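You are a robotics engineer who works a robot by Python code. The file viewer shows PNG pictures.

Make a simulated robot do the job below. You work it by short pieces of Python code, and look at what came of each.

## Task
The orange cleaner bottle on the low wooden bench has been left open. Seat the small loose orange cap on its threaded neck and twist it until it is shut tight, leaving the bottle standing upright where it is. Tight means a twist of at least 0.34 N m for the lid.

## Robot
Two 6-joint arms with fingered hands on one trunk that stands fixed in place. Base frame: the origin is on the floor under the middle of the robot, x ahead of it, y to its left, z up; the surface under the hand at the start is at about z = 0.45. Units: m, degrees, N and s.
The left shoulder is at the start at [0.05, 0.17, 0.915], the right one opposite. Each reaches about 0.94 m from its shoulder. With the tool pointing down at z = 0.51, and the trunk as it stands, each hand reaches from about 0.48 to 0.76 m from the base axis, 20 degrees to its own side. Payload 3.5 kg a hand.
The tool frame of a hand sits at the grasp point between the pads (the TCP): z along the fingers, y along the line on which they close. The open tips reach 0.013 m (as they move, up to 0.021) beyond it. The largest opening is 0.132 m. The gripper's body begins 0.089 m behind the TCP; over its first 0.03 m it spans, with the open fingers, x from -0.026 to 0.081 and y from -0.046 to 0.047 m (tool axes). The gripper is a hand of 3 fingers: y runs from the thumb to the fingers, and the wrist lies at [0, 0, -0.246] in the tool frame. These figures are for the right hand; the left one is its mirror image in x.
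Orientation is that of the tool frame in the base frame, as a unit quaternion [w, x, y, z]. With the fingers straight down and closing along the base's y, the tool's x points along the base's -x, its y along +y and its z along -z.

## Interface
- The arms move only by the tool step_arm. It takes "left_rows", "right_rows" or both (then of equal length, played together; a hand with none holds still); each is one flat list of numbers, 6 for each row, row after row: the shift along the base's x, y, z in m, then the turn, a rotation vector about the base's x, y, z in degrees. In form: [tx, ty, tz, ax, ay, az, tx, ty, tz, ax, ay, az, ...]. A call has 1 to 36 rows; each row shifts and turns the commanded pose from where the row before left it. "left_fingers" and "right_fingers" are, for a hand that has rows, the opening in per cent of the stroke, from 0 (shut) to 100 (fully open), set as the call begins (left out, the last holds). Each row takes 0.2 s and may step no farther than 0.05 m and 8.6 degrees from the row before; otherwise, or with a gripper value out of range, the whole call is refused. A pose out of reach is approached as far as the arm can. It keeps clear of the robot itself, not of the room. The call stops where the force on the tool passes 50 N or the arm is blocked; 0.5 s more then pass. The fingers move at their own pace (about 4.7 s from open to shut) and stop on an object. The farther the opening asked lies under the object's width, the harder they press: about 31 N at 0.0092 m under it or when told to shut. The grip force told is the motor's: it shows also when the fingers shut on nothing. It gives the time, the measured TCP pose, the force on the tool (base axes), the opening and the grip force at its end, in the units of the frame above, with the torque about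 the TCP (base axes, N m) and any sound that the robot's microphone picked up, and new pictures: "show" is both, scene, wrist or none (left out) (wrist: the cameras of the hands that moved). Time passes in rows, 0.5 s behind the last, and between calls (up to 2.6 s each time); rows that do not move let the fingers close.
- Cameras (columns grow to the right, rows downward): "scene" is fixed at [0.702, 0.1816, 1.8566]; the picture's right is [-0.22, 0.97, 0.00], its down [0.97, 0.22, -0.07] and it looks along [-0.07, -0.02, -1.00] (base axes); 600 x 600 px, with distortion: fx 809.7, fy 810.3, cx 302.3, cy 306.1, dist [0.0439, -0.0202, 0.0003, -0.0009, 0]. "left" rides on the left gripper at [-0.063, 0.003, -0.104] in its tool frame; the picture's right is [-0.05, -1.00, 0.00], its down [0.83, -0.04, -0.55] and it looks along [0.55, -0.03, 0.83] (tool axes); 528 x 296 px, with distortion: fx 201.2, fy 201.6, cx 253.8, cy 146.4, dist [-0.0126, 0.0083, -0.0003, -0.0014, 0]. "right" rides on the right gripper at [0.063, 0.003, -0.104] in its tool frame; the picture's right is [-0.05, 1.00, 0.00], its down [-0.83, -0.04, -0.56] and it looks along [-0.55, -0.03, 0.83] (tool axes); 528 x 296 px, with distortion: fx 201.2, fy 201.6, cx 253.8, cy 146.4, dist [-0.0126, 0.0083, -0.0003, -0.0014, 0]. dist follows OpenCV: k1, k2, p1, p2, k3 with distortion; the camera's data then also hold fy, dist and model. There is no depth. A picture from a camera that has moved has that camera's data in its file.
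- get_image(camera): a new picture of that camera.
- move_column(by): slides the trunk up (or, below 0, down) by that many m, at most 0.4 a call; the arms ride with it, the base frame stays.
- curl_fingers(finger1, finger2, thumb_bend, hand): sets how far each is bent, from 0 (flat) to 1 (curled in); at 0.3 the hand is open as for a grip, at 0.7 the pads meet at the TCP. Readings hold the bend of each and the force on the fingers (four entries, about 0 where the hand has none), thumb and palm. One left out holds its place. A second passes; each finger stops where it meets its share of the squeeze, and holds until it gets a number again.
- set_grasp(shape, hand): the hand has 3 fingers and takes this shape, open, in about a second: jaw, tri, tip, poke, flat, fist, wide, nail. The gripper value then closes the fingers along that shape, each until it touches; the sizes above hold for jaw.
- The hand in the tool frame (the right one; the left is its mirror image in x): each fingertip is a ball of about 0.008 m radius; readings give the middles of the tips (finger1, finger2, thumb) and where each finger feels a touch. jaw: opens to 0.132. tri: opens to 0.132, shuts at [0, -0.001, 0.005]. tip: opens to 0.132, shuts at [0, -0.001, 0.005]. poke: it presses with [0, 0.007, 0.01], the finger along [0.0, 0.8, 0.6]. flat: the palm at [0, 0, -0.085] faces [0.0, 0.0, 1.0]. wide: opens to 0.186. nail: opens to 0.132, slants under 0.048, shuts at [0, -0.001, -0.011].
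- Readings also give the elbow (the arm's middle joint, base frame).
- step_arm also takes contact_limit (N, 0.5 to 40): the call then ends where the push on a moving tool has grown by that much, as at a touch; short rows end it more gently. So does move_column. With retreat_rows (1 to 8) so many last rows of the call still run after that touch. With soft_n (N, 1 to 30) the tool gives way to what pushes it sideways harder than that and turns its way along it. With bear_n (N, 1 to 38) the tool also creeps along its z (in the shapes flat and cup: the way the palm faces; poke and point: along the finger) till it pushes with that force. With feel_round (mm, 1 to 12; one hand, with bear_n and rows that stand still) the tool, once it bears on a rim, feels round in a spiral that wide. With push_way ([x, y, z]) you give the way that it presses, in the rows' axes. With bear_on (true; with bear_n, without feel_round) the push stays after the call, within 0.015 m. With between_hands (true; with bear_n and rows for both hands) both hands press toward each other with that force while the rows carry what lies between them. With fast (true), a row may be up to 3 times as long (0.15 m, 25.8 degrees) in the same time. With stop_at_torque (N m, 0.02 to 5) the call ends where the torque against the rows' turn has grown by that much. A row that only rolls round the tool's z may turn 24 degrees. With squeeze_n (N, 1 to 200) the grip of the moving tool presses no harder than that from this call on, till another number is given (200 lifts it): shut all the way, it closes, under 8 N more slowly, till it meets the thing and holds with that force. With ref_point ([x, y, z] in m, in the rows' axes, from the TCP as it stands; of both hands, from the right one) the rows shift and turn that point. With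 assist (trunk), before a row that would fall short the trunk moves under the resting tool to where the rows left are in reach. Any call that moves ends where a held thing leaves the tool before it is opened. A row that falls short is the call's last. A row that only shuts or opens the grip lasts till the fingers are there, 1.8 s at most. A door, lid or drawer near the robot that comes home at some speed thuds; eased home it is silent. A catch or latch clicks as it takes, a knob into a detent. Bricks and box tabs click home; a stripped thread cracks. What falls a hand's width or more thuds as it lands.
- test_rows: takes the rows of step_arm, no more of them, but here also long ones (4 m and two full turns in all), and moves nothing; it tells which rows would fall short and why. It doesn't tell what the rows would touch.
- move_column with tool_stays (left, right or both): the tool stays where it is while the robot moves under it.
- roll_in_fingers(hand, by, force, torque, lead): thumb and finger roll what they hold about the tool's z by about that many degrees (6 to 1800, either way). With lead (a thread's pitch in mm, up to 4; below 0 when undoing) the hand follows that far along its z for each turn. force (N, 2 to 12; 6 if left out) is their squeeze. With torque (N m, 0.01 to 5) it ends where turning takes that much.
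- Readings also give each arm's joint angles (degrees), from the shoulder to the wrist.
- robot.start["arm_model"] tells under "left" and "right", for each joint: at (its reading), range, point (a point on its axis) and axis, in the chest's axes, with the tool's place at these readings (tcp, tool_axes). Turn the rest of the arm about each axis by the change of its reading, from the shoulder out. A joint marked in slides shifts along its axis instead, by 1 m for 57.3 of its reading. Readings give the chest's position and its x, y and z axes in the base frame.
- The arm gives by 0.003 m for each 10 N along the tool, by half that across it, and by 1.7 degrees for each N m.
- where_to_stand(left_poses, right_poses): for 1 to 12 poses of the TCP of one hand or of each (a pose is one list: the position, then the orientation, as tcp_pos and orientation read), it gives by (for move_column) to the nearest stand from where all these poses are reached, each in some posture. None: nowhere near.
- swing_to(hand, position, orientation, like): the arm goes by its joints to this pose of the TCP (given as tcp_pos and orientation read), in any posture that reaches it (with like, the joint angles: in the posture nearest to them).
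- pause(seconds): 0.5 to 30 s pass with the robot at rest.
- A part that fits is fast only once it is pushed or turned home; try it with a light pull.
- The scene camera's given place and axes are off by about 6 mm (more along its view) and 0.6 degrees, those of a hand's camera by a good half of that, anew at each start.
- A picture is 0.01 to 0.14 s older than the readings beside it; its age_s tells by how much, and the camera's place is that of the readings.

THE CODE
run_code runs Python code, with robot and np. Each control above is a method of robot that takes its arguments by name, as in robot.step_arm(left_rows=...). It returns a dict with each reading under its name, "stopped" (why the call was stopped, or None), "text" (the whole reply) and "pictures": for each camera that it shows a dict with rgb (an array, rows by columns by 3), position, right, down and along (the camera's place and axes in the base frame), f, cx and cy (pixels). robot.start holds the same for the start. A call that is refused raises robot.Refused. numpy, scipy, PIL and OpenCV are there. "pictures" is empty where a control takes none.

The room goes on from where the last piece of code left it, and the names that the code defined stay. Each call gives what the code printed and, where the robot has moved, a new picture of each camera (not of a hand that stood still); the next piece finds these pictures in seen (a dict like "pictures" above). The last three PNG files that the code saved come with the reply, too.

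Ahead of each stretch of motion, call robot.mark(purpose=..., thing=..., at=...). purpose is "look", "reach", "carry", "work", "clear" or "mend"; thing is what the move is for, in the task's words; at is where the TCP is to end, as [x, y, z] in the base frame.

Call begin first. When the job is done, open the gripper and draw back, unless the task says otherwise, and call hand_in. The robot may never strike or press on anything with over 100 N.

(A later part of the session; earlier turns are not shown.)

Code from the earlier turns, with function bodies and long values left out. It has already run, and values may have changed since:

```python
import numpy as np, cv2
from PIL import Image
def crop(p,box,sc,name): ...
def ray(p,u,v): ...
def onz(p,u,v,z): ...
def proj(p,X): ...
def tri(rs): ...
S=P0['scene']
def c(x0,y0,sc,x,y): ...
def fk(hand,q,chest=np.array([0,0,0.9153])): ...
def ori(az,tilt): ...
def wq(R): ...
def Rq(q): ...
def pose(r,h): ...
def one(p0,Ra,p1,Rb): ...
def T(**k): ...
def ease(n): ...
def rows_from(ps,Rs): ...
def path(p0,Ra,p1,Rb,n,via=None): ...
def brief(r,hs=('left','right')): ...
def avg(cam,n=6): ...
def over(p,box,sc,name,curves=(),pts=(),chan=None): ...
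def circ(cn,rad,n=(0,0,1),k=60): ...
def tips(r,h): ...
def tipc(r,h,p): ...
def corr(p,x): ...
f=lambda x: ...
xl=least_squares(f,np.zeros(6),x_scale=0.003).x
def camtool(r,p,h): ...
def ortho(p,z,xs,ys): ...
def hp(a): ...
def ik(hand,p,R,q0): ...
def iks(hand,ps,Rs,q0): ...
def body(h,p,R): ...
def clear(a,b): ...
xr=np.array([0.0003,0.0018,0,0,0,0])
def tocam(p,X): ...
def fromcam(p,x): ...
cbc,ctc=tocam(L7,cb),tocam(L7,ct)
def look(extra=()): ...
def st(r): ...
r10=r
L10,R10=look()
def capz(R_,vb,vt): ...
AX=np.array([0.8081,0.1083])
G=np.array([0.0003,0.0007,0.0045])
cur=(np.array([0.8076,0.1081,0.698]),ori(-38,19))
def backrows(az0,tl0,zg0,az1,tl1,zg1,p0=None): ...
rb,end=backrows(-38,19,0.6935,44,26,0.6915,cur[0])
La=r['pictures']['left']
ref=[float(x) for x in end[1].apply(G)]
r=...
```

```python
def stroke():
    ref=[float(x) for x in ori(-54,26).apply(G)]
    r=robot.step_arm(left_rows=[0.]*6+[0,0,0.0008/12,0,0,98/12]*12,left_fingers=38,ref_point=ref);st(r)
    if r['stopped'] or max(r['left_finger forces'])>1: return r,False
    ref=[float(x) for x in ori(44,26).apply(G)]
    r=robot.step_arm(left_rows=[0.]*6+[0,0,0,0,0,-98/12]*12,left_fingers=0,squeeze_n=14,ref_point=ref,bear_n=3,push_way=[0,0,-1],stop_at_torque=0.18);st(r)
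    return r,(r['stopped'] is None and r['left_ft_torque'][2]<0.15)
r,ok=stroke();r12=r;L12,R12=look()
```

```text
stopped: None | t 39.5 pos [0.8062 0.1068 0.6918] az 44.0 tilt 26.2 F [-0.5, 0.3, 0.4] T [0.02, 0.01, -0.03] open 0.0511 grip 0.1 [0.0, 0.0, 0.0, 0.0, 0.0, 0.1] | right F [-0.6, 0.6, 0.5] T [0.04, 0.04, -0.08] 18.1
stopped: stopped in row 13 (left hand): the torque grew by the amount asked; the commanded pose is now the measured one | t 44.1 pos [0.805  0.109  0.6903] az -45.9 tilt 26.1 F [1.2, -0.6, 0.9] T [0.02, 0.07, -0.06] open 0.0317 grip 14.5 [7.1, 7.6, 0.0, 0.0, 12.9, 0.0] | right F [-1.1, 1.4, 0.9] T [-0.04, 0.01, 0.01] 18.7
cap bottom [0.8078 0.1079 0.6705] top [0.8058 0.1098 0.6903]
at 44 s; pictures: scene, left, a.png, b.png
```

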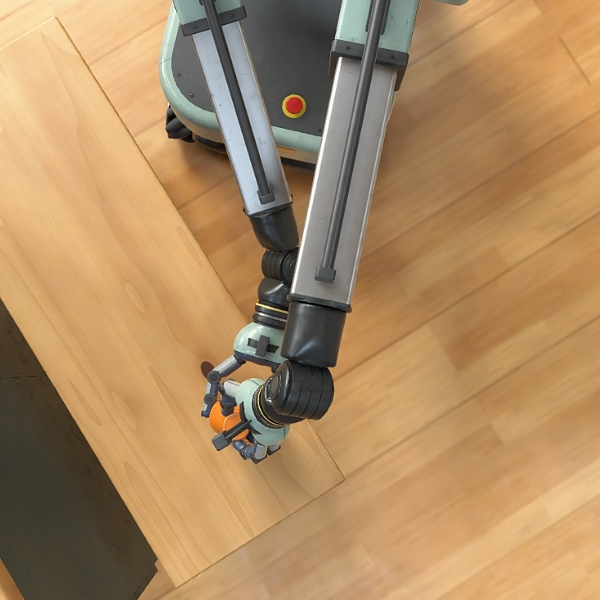

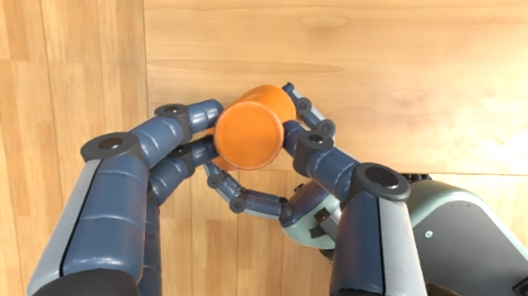

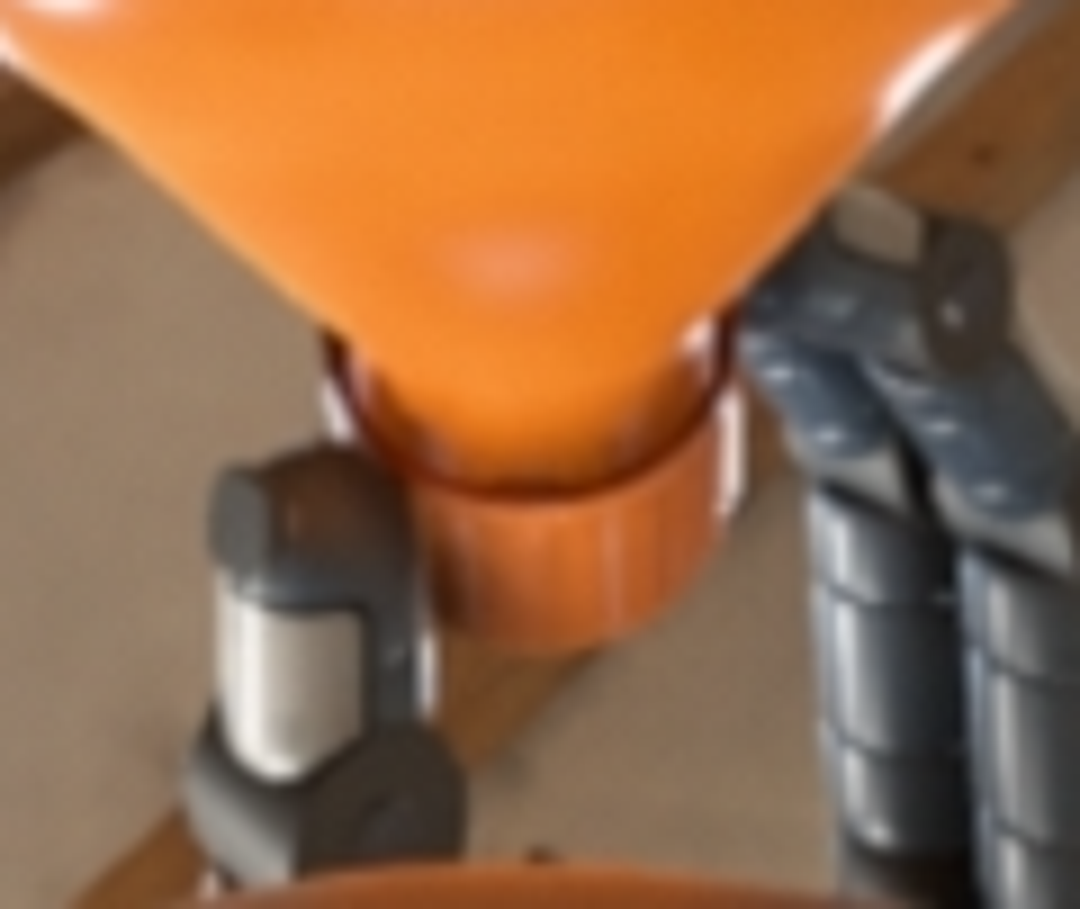

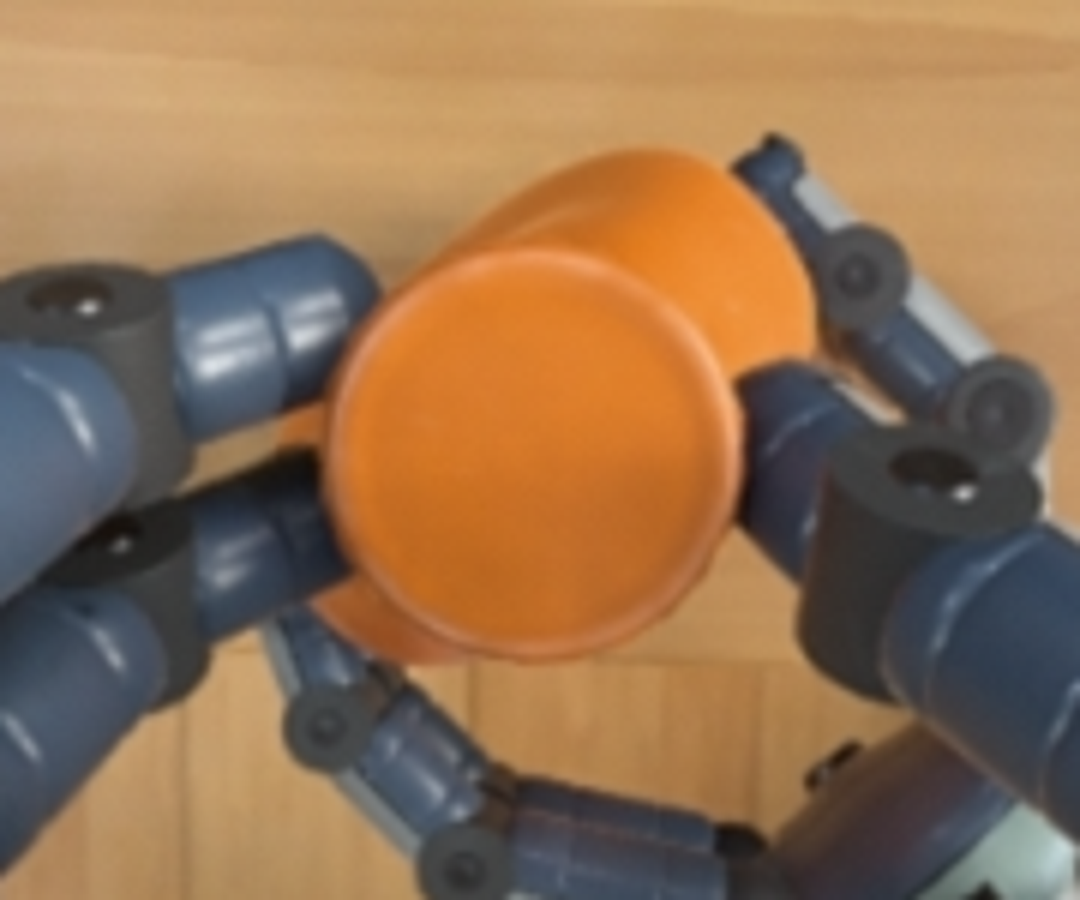

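```python
ref=[float(x) for x in ori(-46,26).apply(G)]
r=robot.step_arm(left_rows=[0.]*6+[0,0,0,0,0,-1.0]*9,left_fingers=0,squeeze_n=28,ref_point=ref,stop_at_torque=0.55);st(r);r13=r;print(r['left_joint angles']);L13,R13=look()
```

```text
stopped: None | t 47.3 pos [0.8056 0.1082 0.6904] az -53.9 tilt 25.8 F [-0.8, -3.0, 0.4] T [0.06, -0.06, 0.41] open 0.0318 grip 28.2 [10.5, 15.6, 0.0, 0.0, 30.2, 0.0] | right F [0.2, 3.5, 0.2] T [-0.04, 0.02, -0.33] 18.3
[2.1, 89.8, 0.0, 15.6, 21.9, -75.6, 31.2]
cap bottom [0.8094 0.1067 0.6705] top [0.8077 0.1089 0.6903]
at 47 s; pictures: scene, left, a.png, b.png
```

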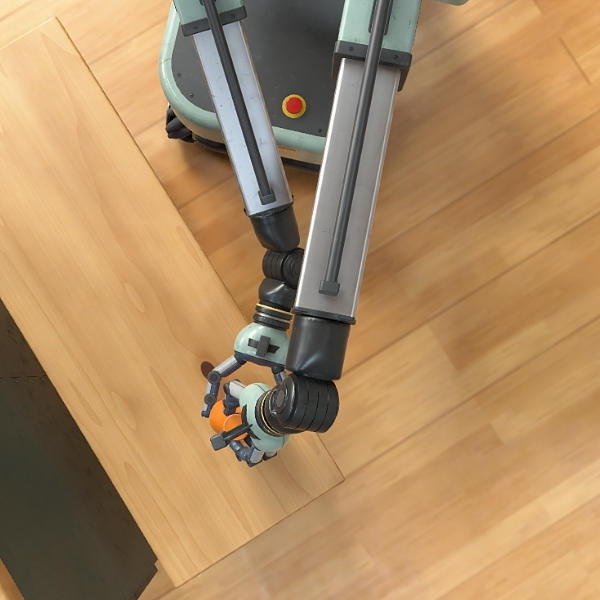

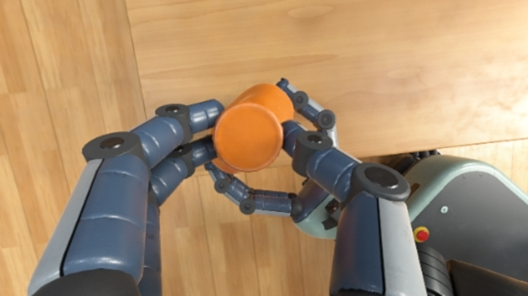

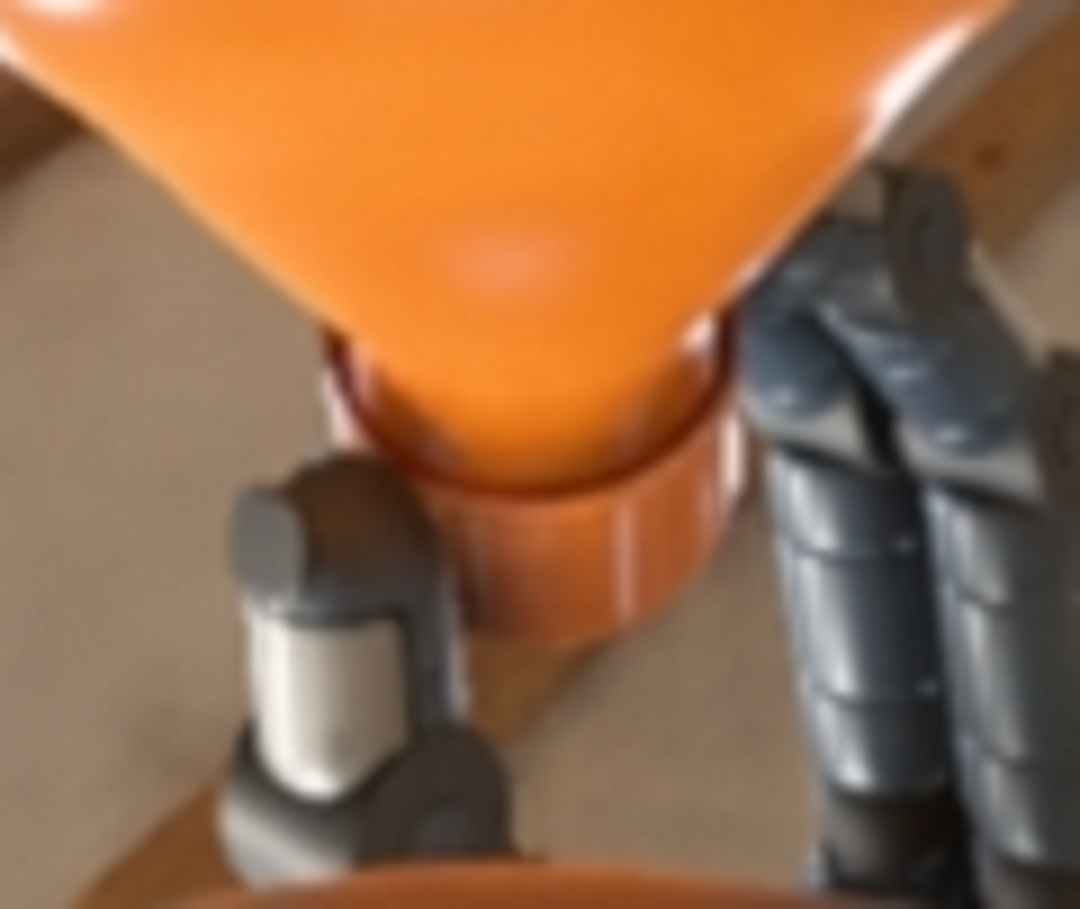

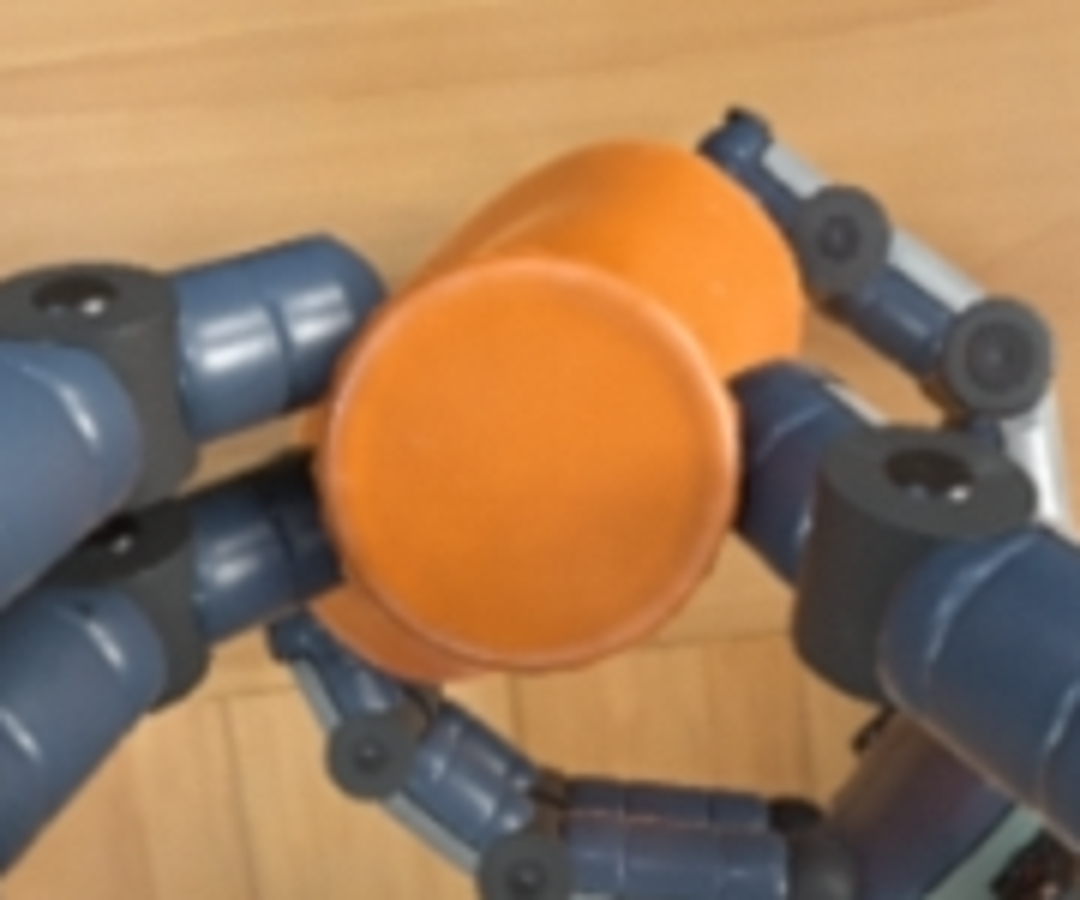

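```python
ref=[float(x) for x in ori(-54,26).apply(G)]
r=robot.step_arm(left_rows=[0,0,0,0,0,-0.85]*4,ref_point=ref,stop_at_torque=0.25);st(r);r14=r;print(r['text']);L14,R14=look()
```

```text
stopped: None | t 48.4 pos [0.8043 0.109  0.6906] az -57.1 tilt 26.1 F [1.1, -2.9, -0.5] T [0.04, 0.01, 0.46] open 0.0318 grip 28.1 [11.0, 16.2, 0.0, 0.1, 29.9, 0.1] | right F [-1.7, 2.9, 0.2] T [-0.02, -0.01, -0.4] 18.1
time: 48.4
left_tcp_pos: [0.8043, 0.109, 0.6906]
left_orientation: [0.2, 0.466, 0.855, -0.105]
left_force: [1.1, -2.9, -0.5]
left_ft_torque: [0.04, 0.01, 0.46]
left_opening: 0.0318
left_gripper_force: 28.1
left_shape: jaw
left_bend: [0.61, 0.6, 0.6]
left_finger forces: [11.0, 16.2, 0.0, 0.1, 29.9, 0.1]
left_fingertips: [[-0.0118, 0.0225, 0.0046], [0.0119, 0.0236, 0.0047], [-0.0006, -0.0235, 0.0043]]
left_touch: [[-0.0081, 0.0183, 0.0037], [0.011, 0.0186, 0.0052], [0.0016, -0.0182, 0.002]]
left_joint angles: [2.4, 89.8, 0.0, 15.8, 22.8, -76.6, 27.6]
left_elbow: [0.642, 0.1921, 0.9148]
right_tcp_pos: [0.8039, 0.1101, 0.5878]
right_orientation: [0.681, 0.021, 0.732, -0.019]
right_force: [-1.7, 2.9, 0.2]
right_ft_torque: [-0.02, -0.01, -0.4]
right_opening: 0.0924
right_gripper_force: 18.1
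right_shape: jaw
right_bend: [0.42, 0.42, 0.43]
right_finger forces: [9.7, 10.2, 0.0, 0.0, 16.0, 0.0]
right_fingertips: [[0.0122, 0.0537, 0.0049], [-0.0121, 0.0542, 0.005], [0.0003, -0.0571, 0.0055]]
right_touch: [[0.0113, 0.0491, 0.0045], [-0.011, 0.0494, 0.0041], [0.0003, -0.0498, 0.0017]]
right_joint angles: [-30.1, 62.2, 0.0, 13.9, -120.7, -39.5, 40.4]
right_elbow: [0.4804, 0.0799, 0.6501]
left joints allow a turn about the tool's z of: [190.0, -140.0]
trunk travel left (down, up): [-0.4, 0.31]
chest position: [0.0001, 0.0003, 0.9153]
chest axes: [[1.0, 0.0, -0.0004], [0.0, 1.0, -0.0004], [0.0004, 0.0004, 1.0]]
cap bottom [0.8083 0.1071 0.6705] top [0.8066 0.1093 0.6903]
at 48 s; pictures: scene, left, a.png, b.png
```

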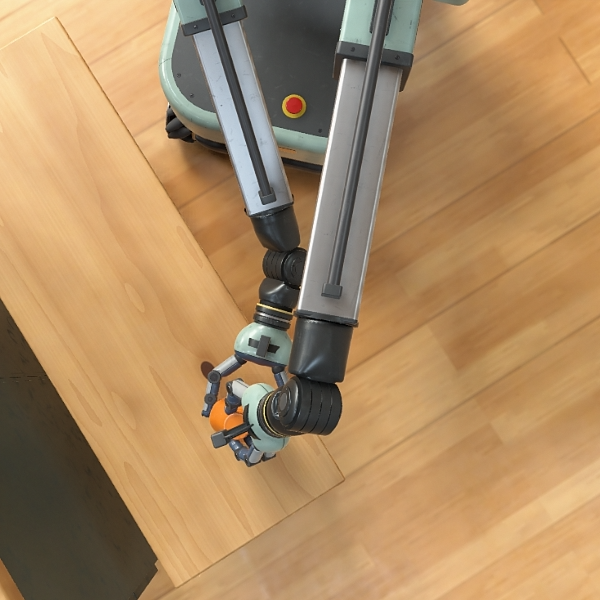

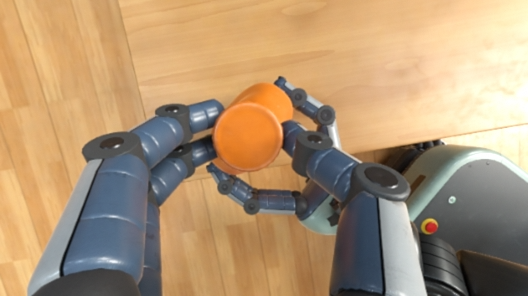

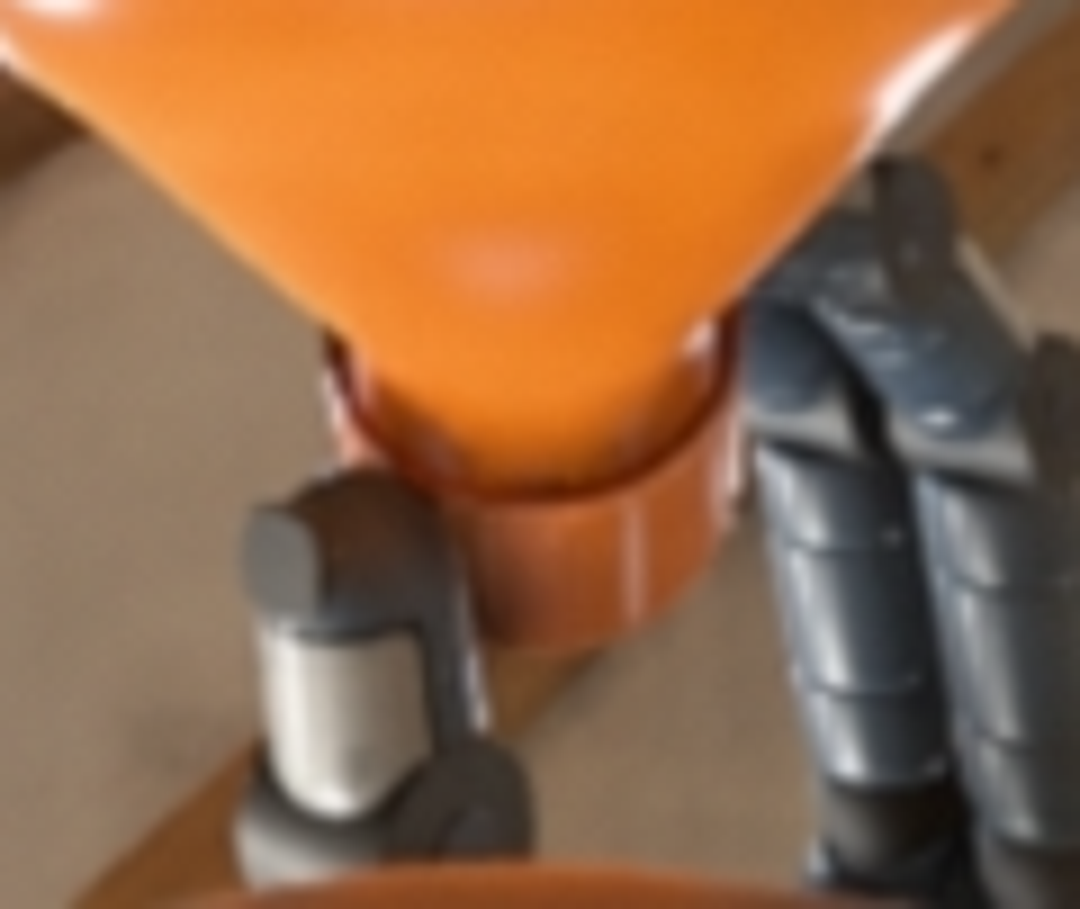

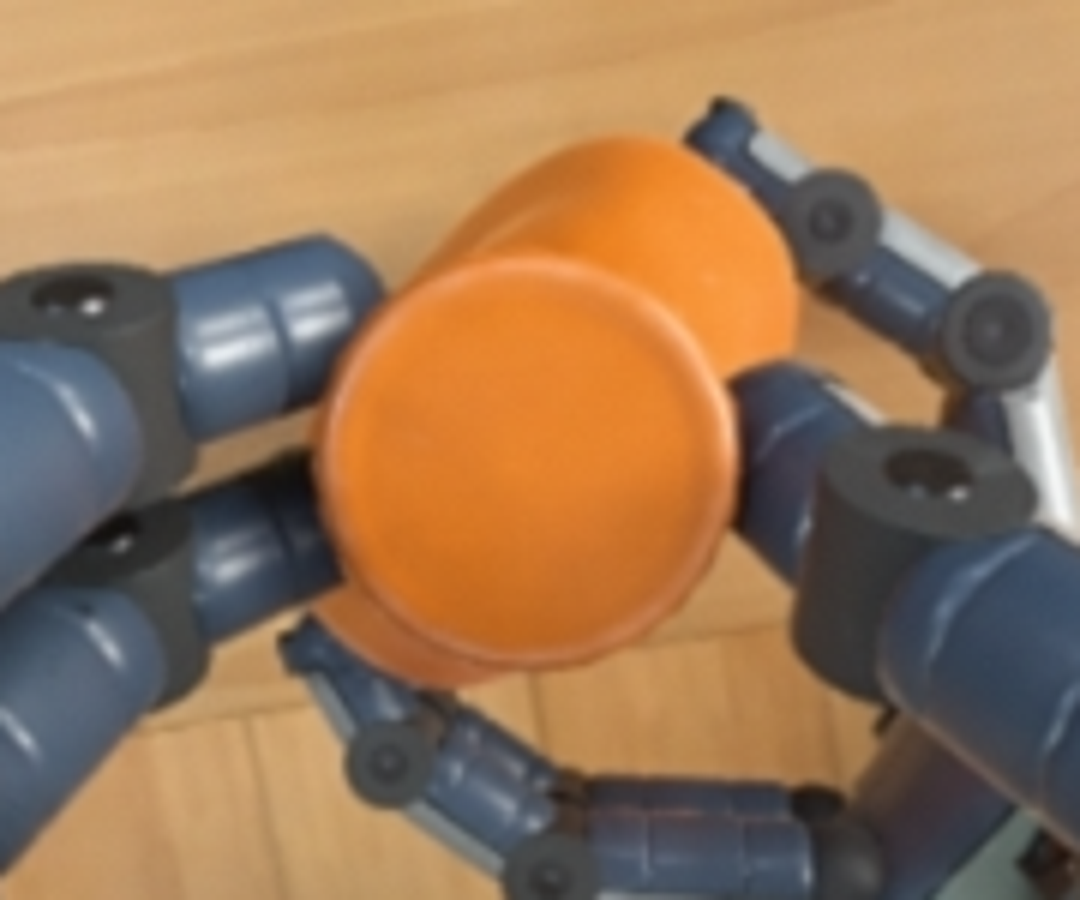

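```python
r=robot.step_arm(left_rows=[0,0,0.001,0,0,0]*2+[0.]*12);st(r);print(r.get('left_mean force'),r.get('right_mean force'));r15=r
L15,R15=look()
ax=np.array([0.8083,0.1100])
over(R15,(200,195,320,296),9,'a.png',[(circ(np.r_[ax,0.6788],0.0195),'cyan'),(circ(np.r_[ax,0.7005],0.0195),'lime')])
for z in (0.698,0.701):
    e=[onz(L14,*c(160,60,6,*uv),z) for uv in [(322,465),(741,450),(528,251),(532,668)]];print(z,np.mean(e,0),np.linalg.norm(e[0]-e[1]))
    e=[onz(corr(La,xl),*c(160,60,5,*uv),z) for uv in [(272,380),(609,372),(442,208),(438,548)]];print(z,np.mean(e,0),np.linalg.norm(e[0]-e[1]))
```

```text
stopped: None | t 49.2 pos [0.8043 0.1089 0.6909] az -57.1 tilt 26.1 F [1.4, -1.2, -0.6] T [0.03, -0.02, 0.44] open 0.0318 grip 27.9 [10.7, 16.2, 0.0, 0.1, 29.4, 0.0] | right F [-2.4, 3.0, -0.7] T [-0.02, 0.02, -0.43] 18.5
[1.62, -2.19, -0.39] [-1.86, 2.86, 0.27]
cap bottom [0.8083 0.1069 0.6709] top [0.8066 0.1092 0.6907]
0.698 [0.80751178 0.10897746 0.698     ] 0.039060006565161155
0.698 [0.80825628 0.10853014 0.698     ] 0.0389449592434238
0.701 [0.80762886 0.1087539  0.701     ] 0.03801664061590124
0.701 [0.80844645 0.10869242 0.701     ] 0.037938867124299586
at 49 s; pictures: scene, b.png, a.png
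```

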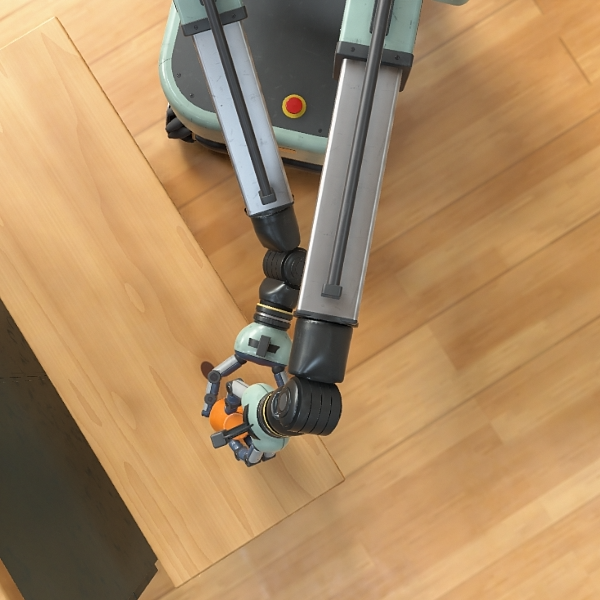

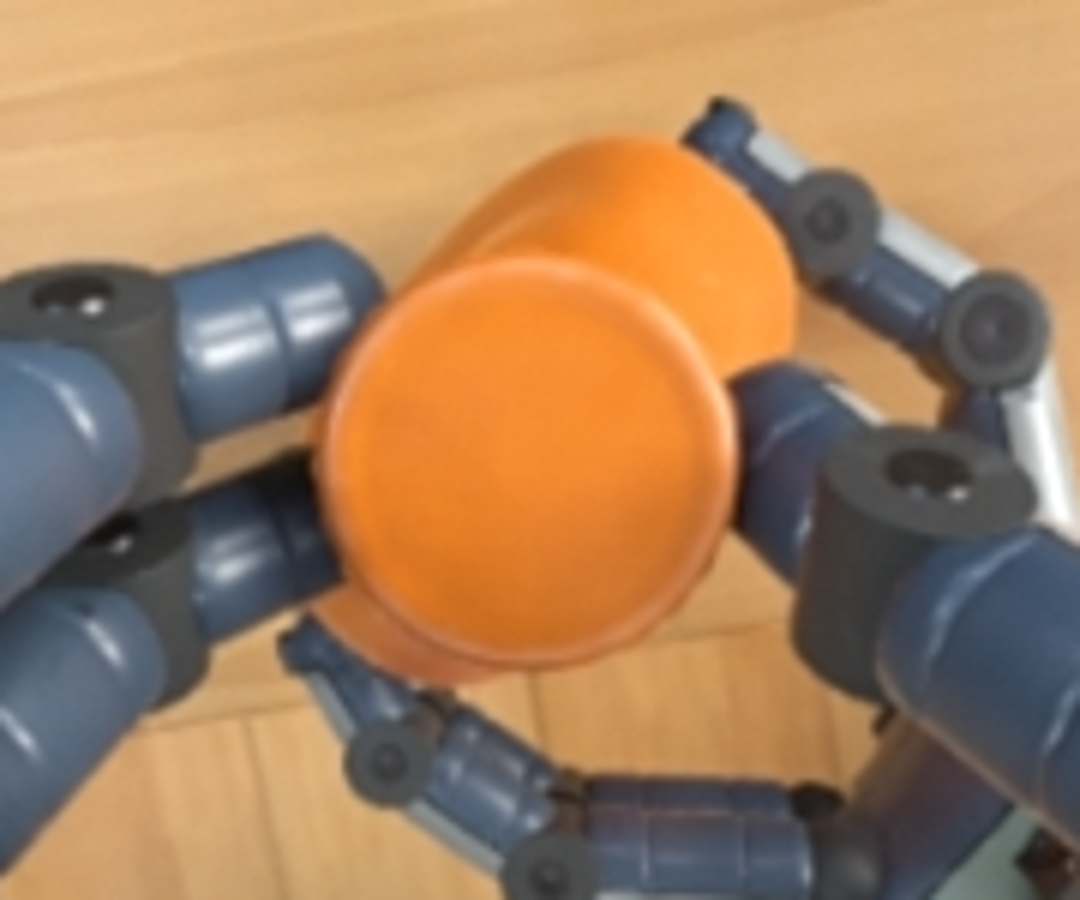

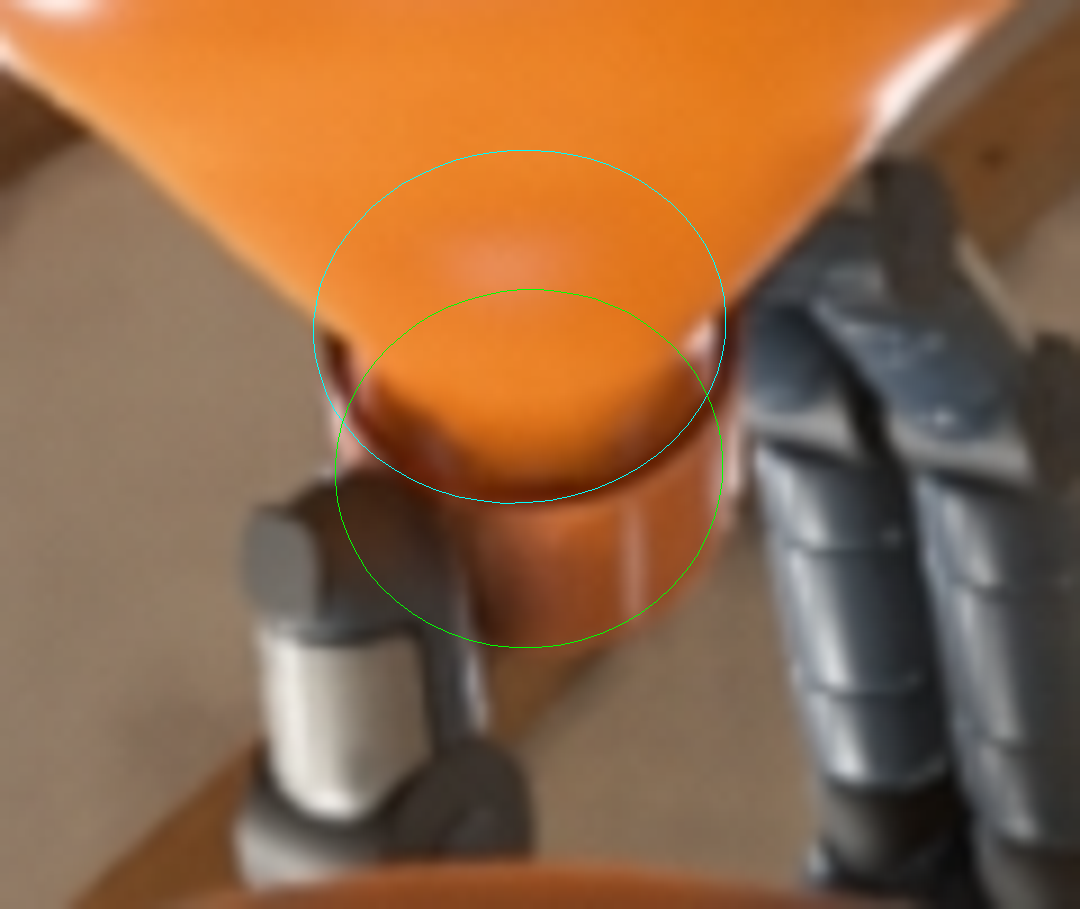

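```python
r=robot.step_arm(left_rows=[0,0,0.001,0,0,0]*2+[0.]*12);st(r);print(r.get('left_mean force'),r.get('right_mean force'),r['right_tcp_pos']);r16=r
L16,R16=look()
```

```text
stopped: None | t 50.1 pos [0.8043 0.1084 0.6903] az -57.3 tilt 26.0 F [1.5, -1.9, -2.8] T [0.05, 0.01, 0.45] open 0.0318 grip 28.3 [10.5, 16.3, 0.1, 0.0, 29.0, 0.0] | right F [-1.9, 1.5, -0.7] T [-0.11, 0.0, -0.44] 17.9
[1.75, -2.24, -1.98] [-2.29, 2.67, 0.23] [0.804, 0.1098, 0.5878]
cap bottom [0.8067 0.107  0.6719] top [0.8051 0.1092 0.6917]
at 50 s; pictures: scene, a.png, b.png
```

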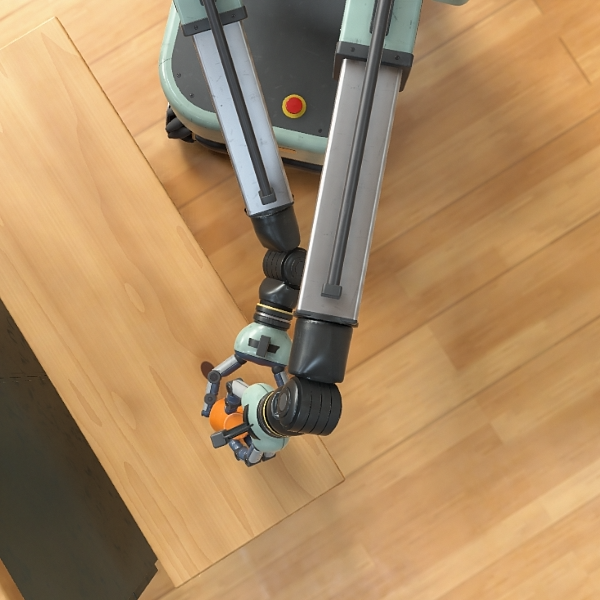

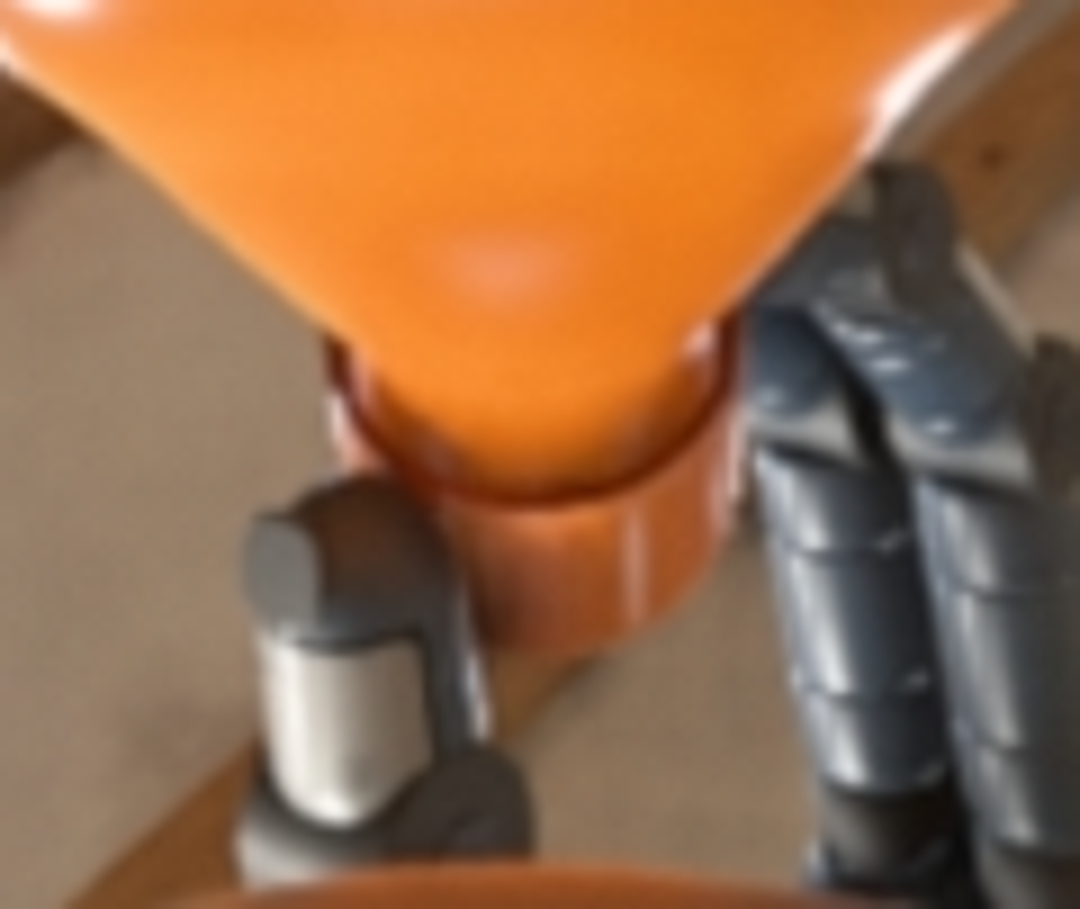

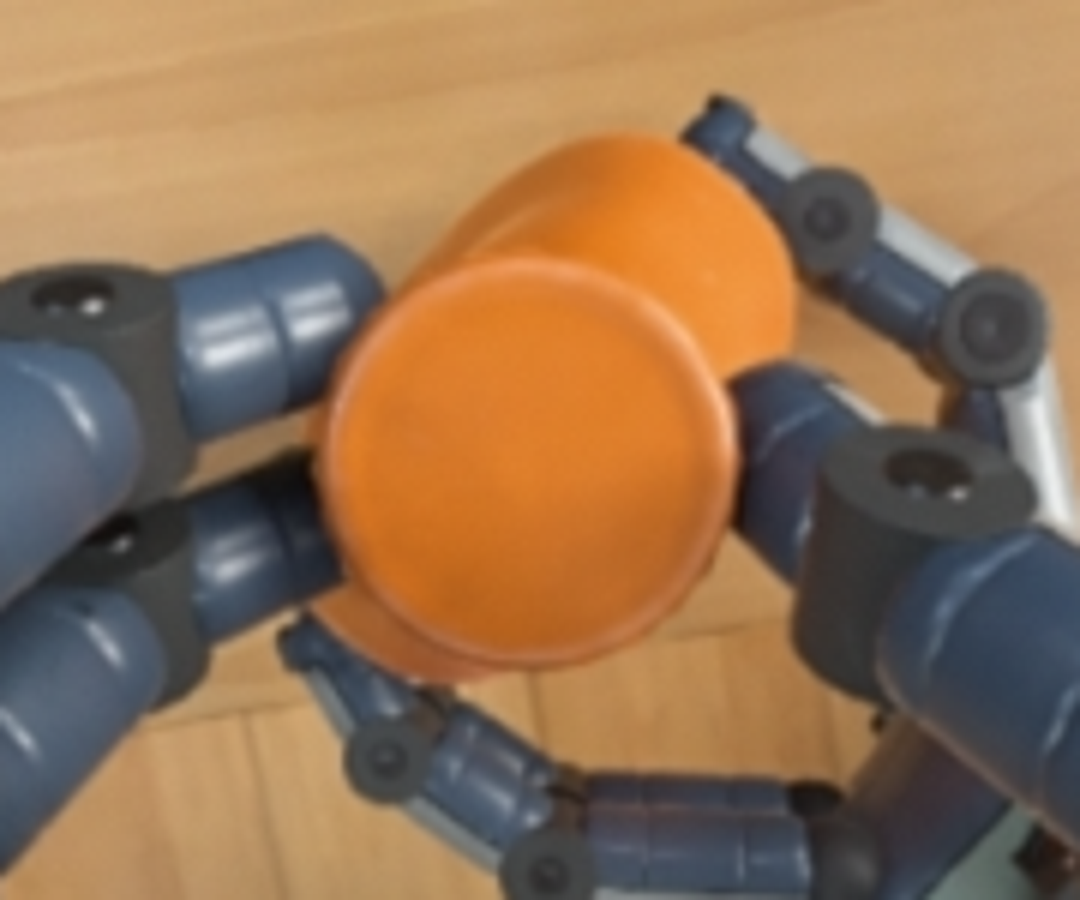

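```python
p,R=pose(r16,'left');tL=np.array([0.70,0.23,0.83])
rl=[0.]*6+rows_from(*path(p,R,tL,ori(-40,22),9,via=p+[-0.02,0.025,0.09]));t=T(left_rows=rl);print(t)
pR,RRr=pose(r16,'right');tR=np.array([0.68,0.085,0.63])
rr=[0.]*6+rows_from(*path(pR,RRr,tR,ori(0,82),8,via=[0.72,0.114,0.595]));print(T(right_rows=rr))
if t.startswith('every'):
    robot.mark(purpose='clear',thing='small loose orange cap',at=[float(x) for x in tL])
    r=robot.step_arm(left_rows=rl,left_fingers=50);st(r);r17=r;L17,R17=look()
```

```text
every row is in reach
every row is in reach
stopped: None | t 53.6 pos [0.7025 0.2295 0.8337] az -41.0 tilt 22.0 F [0.2, 0.0, 0.7] T [0.0, 0.01, 0.0] open 0.0662 grip 0.1 [0.0, 0.0, 0.0, 0.0, 0.0, 0.0] | right F [0.8, 0.0, -0.4] T [0.0, 0.01, -0.03] 18.4
cap bottom [0.7031 0.2294 0.8146] top [0.7021 0.2303 0.8345]
at 54 s; pictures: scene, left, a.png, b.png
```

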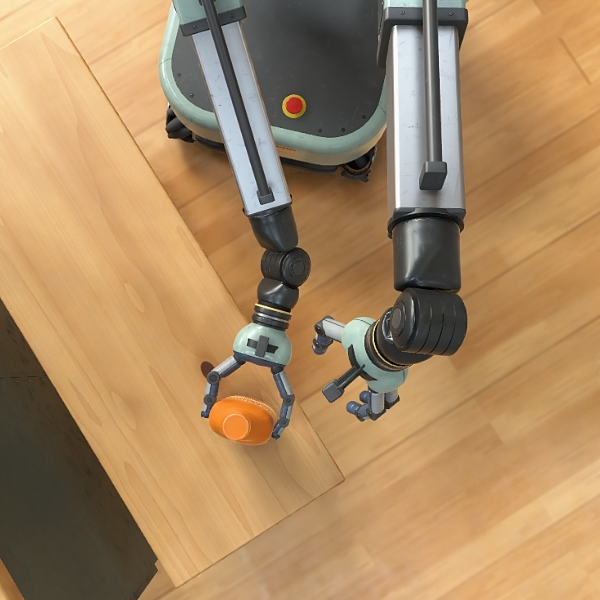

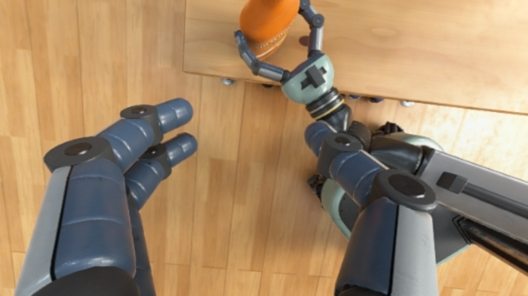

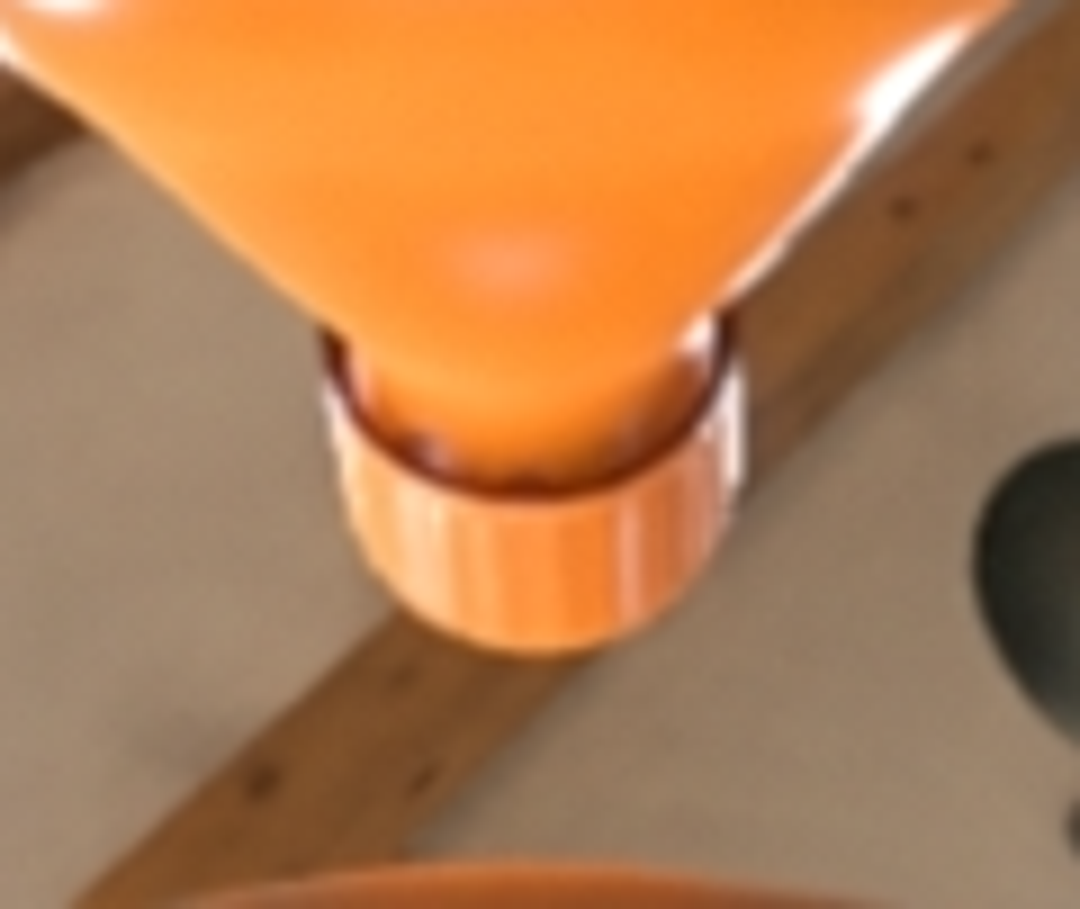

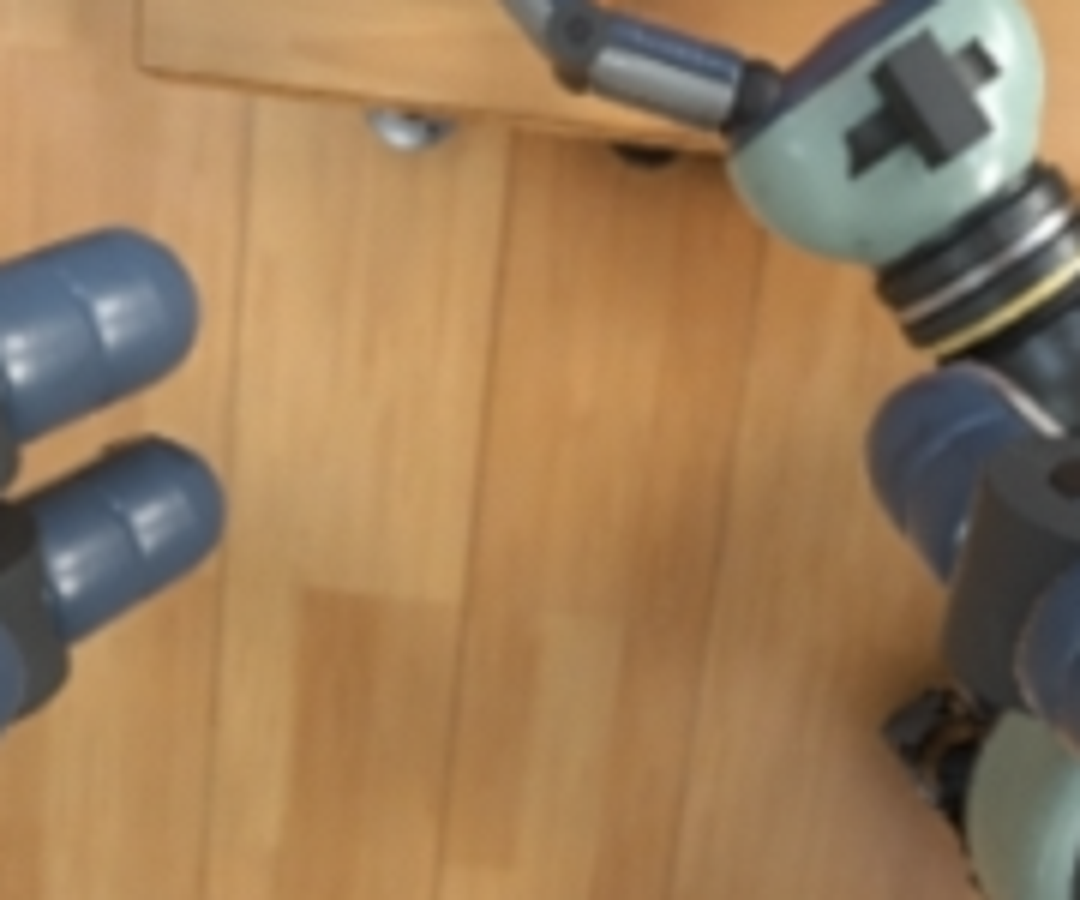

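```python
robot.mark(purpose='clear',thing='orange cleaner bottle',at=[float(x) for x in tR])
r=robot.step_arm(right_rows=rr,right_fingers=100,show='both');brief(r,('right',));r18=r
R18=corr(r['pictures']['right'],xr);S18=r['pictures']['scene']
over(R18,(230,90,330,190),9,'a.png');Image.open('a.png').rotate(180).save('a.png')
box=(195,380,295,460)
Image.fromarray(np.hstack([np.array(Image.fromarray(np.asarray(p['rgb']).astype(np.uint8)).crop(box).resize((700,560),Image.BICUBIC)) for p in (S,S18)])).save('b.png')
```

```text
stopped: None t 56.8
  right_tcp_pos [0.6783, 0.0847, 0.6298]
  right_orientation [0.656, -0.004, 0.755, 0.004]
  right_force [0.5, -0.3, 0.8]
  right_ft_torque [-0.02, -0.02, 0.01]
  right_opening 0.1316
  right_gripper_force 0.0
  right_shape jaw
  right_bend [0.3, 0.3, 0.28]
  right_finger forces [0.0, 0.1, 0.0, 0.0, 0.0, 0.1]
  right_fingertips [[0.0113, 0.074, 0.005], [-0.0116, 0.0741, 0.0049], [0.0, -0.0763, 0.0041]]
  right_joint angles [-33.3, 61.6, 0.0, 5.9, -117.3, -37.0, 38.0]
  right joints allow a turn about the tool's z of [130.0, -210.0]
  trunk travel left (down, up) [-0.4, 0.31]
  chest position [-0.0002, 0.0004, 0.9153]
at 57 s; pictures: scene, right, a.png, b.png
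```

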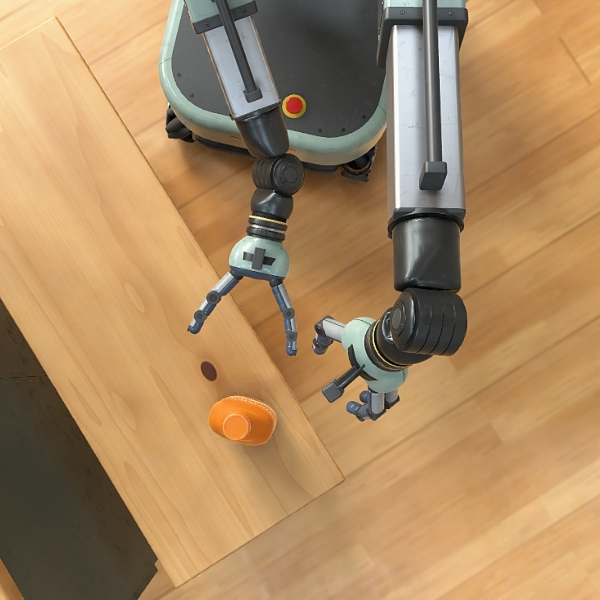

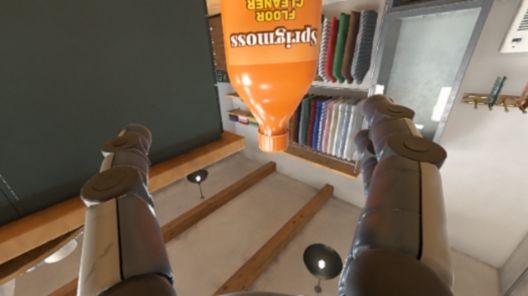

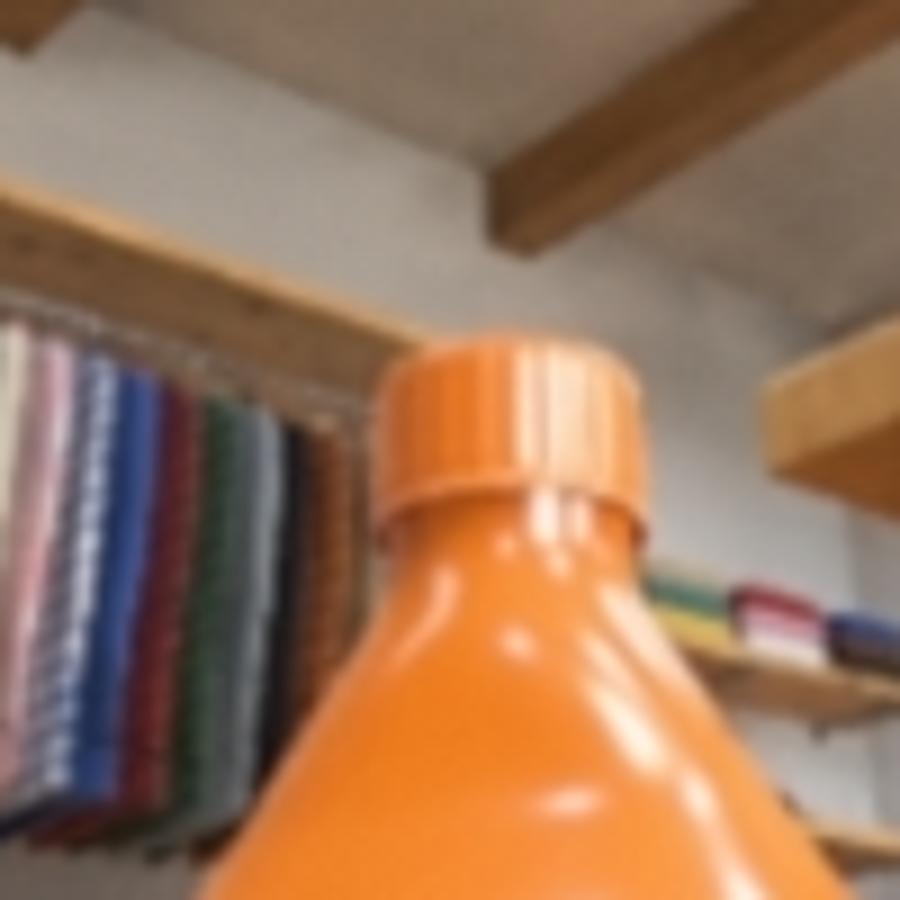

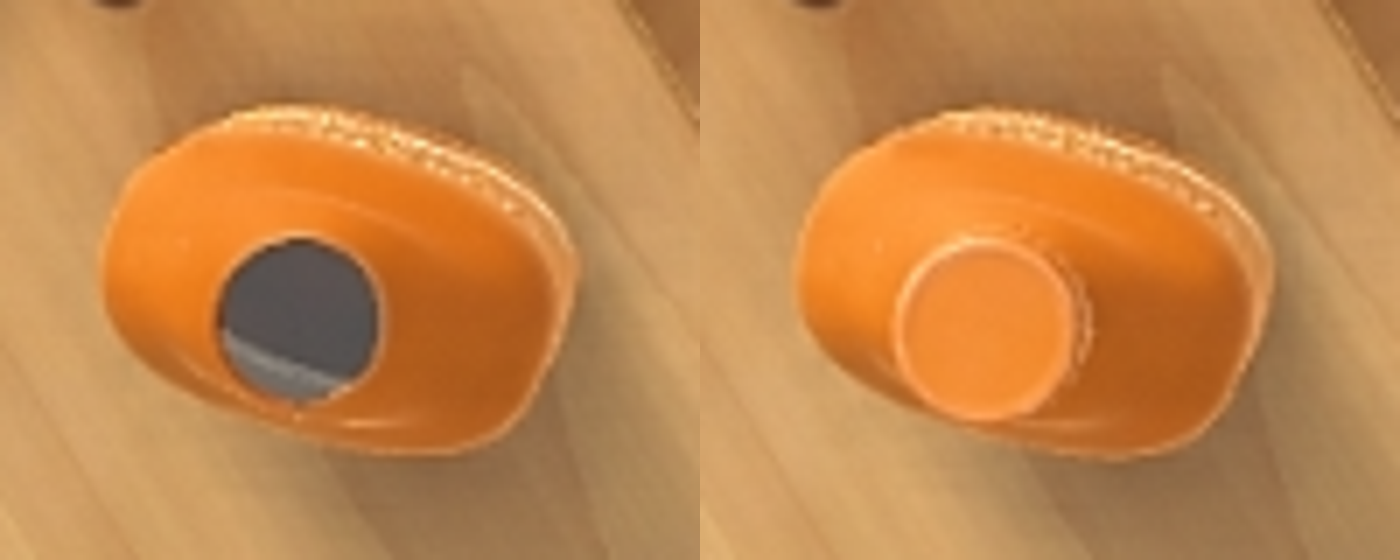

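Request:
hand_in()

```text
Handed in.
```

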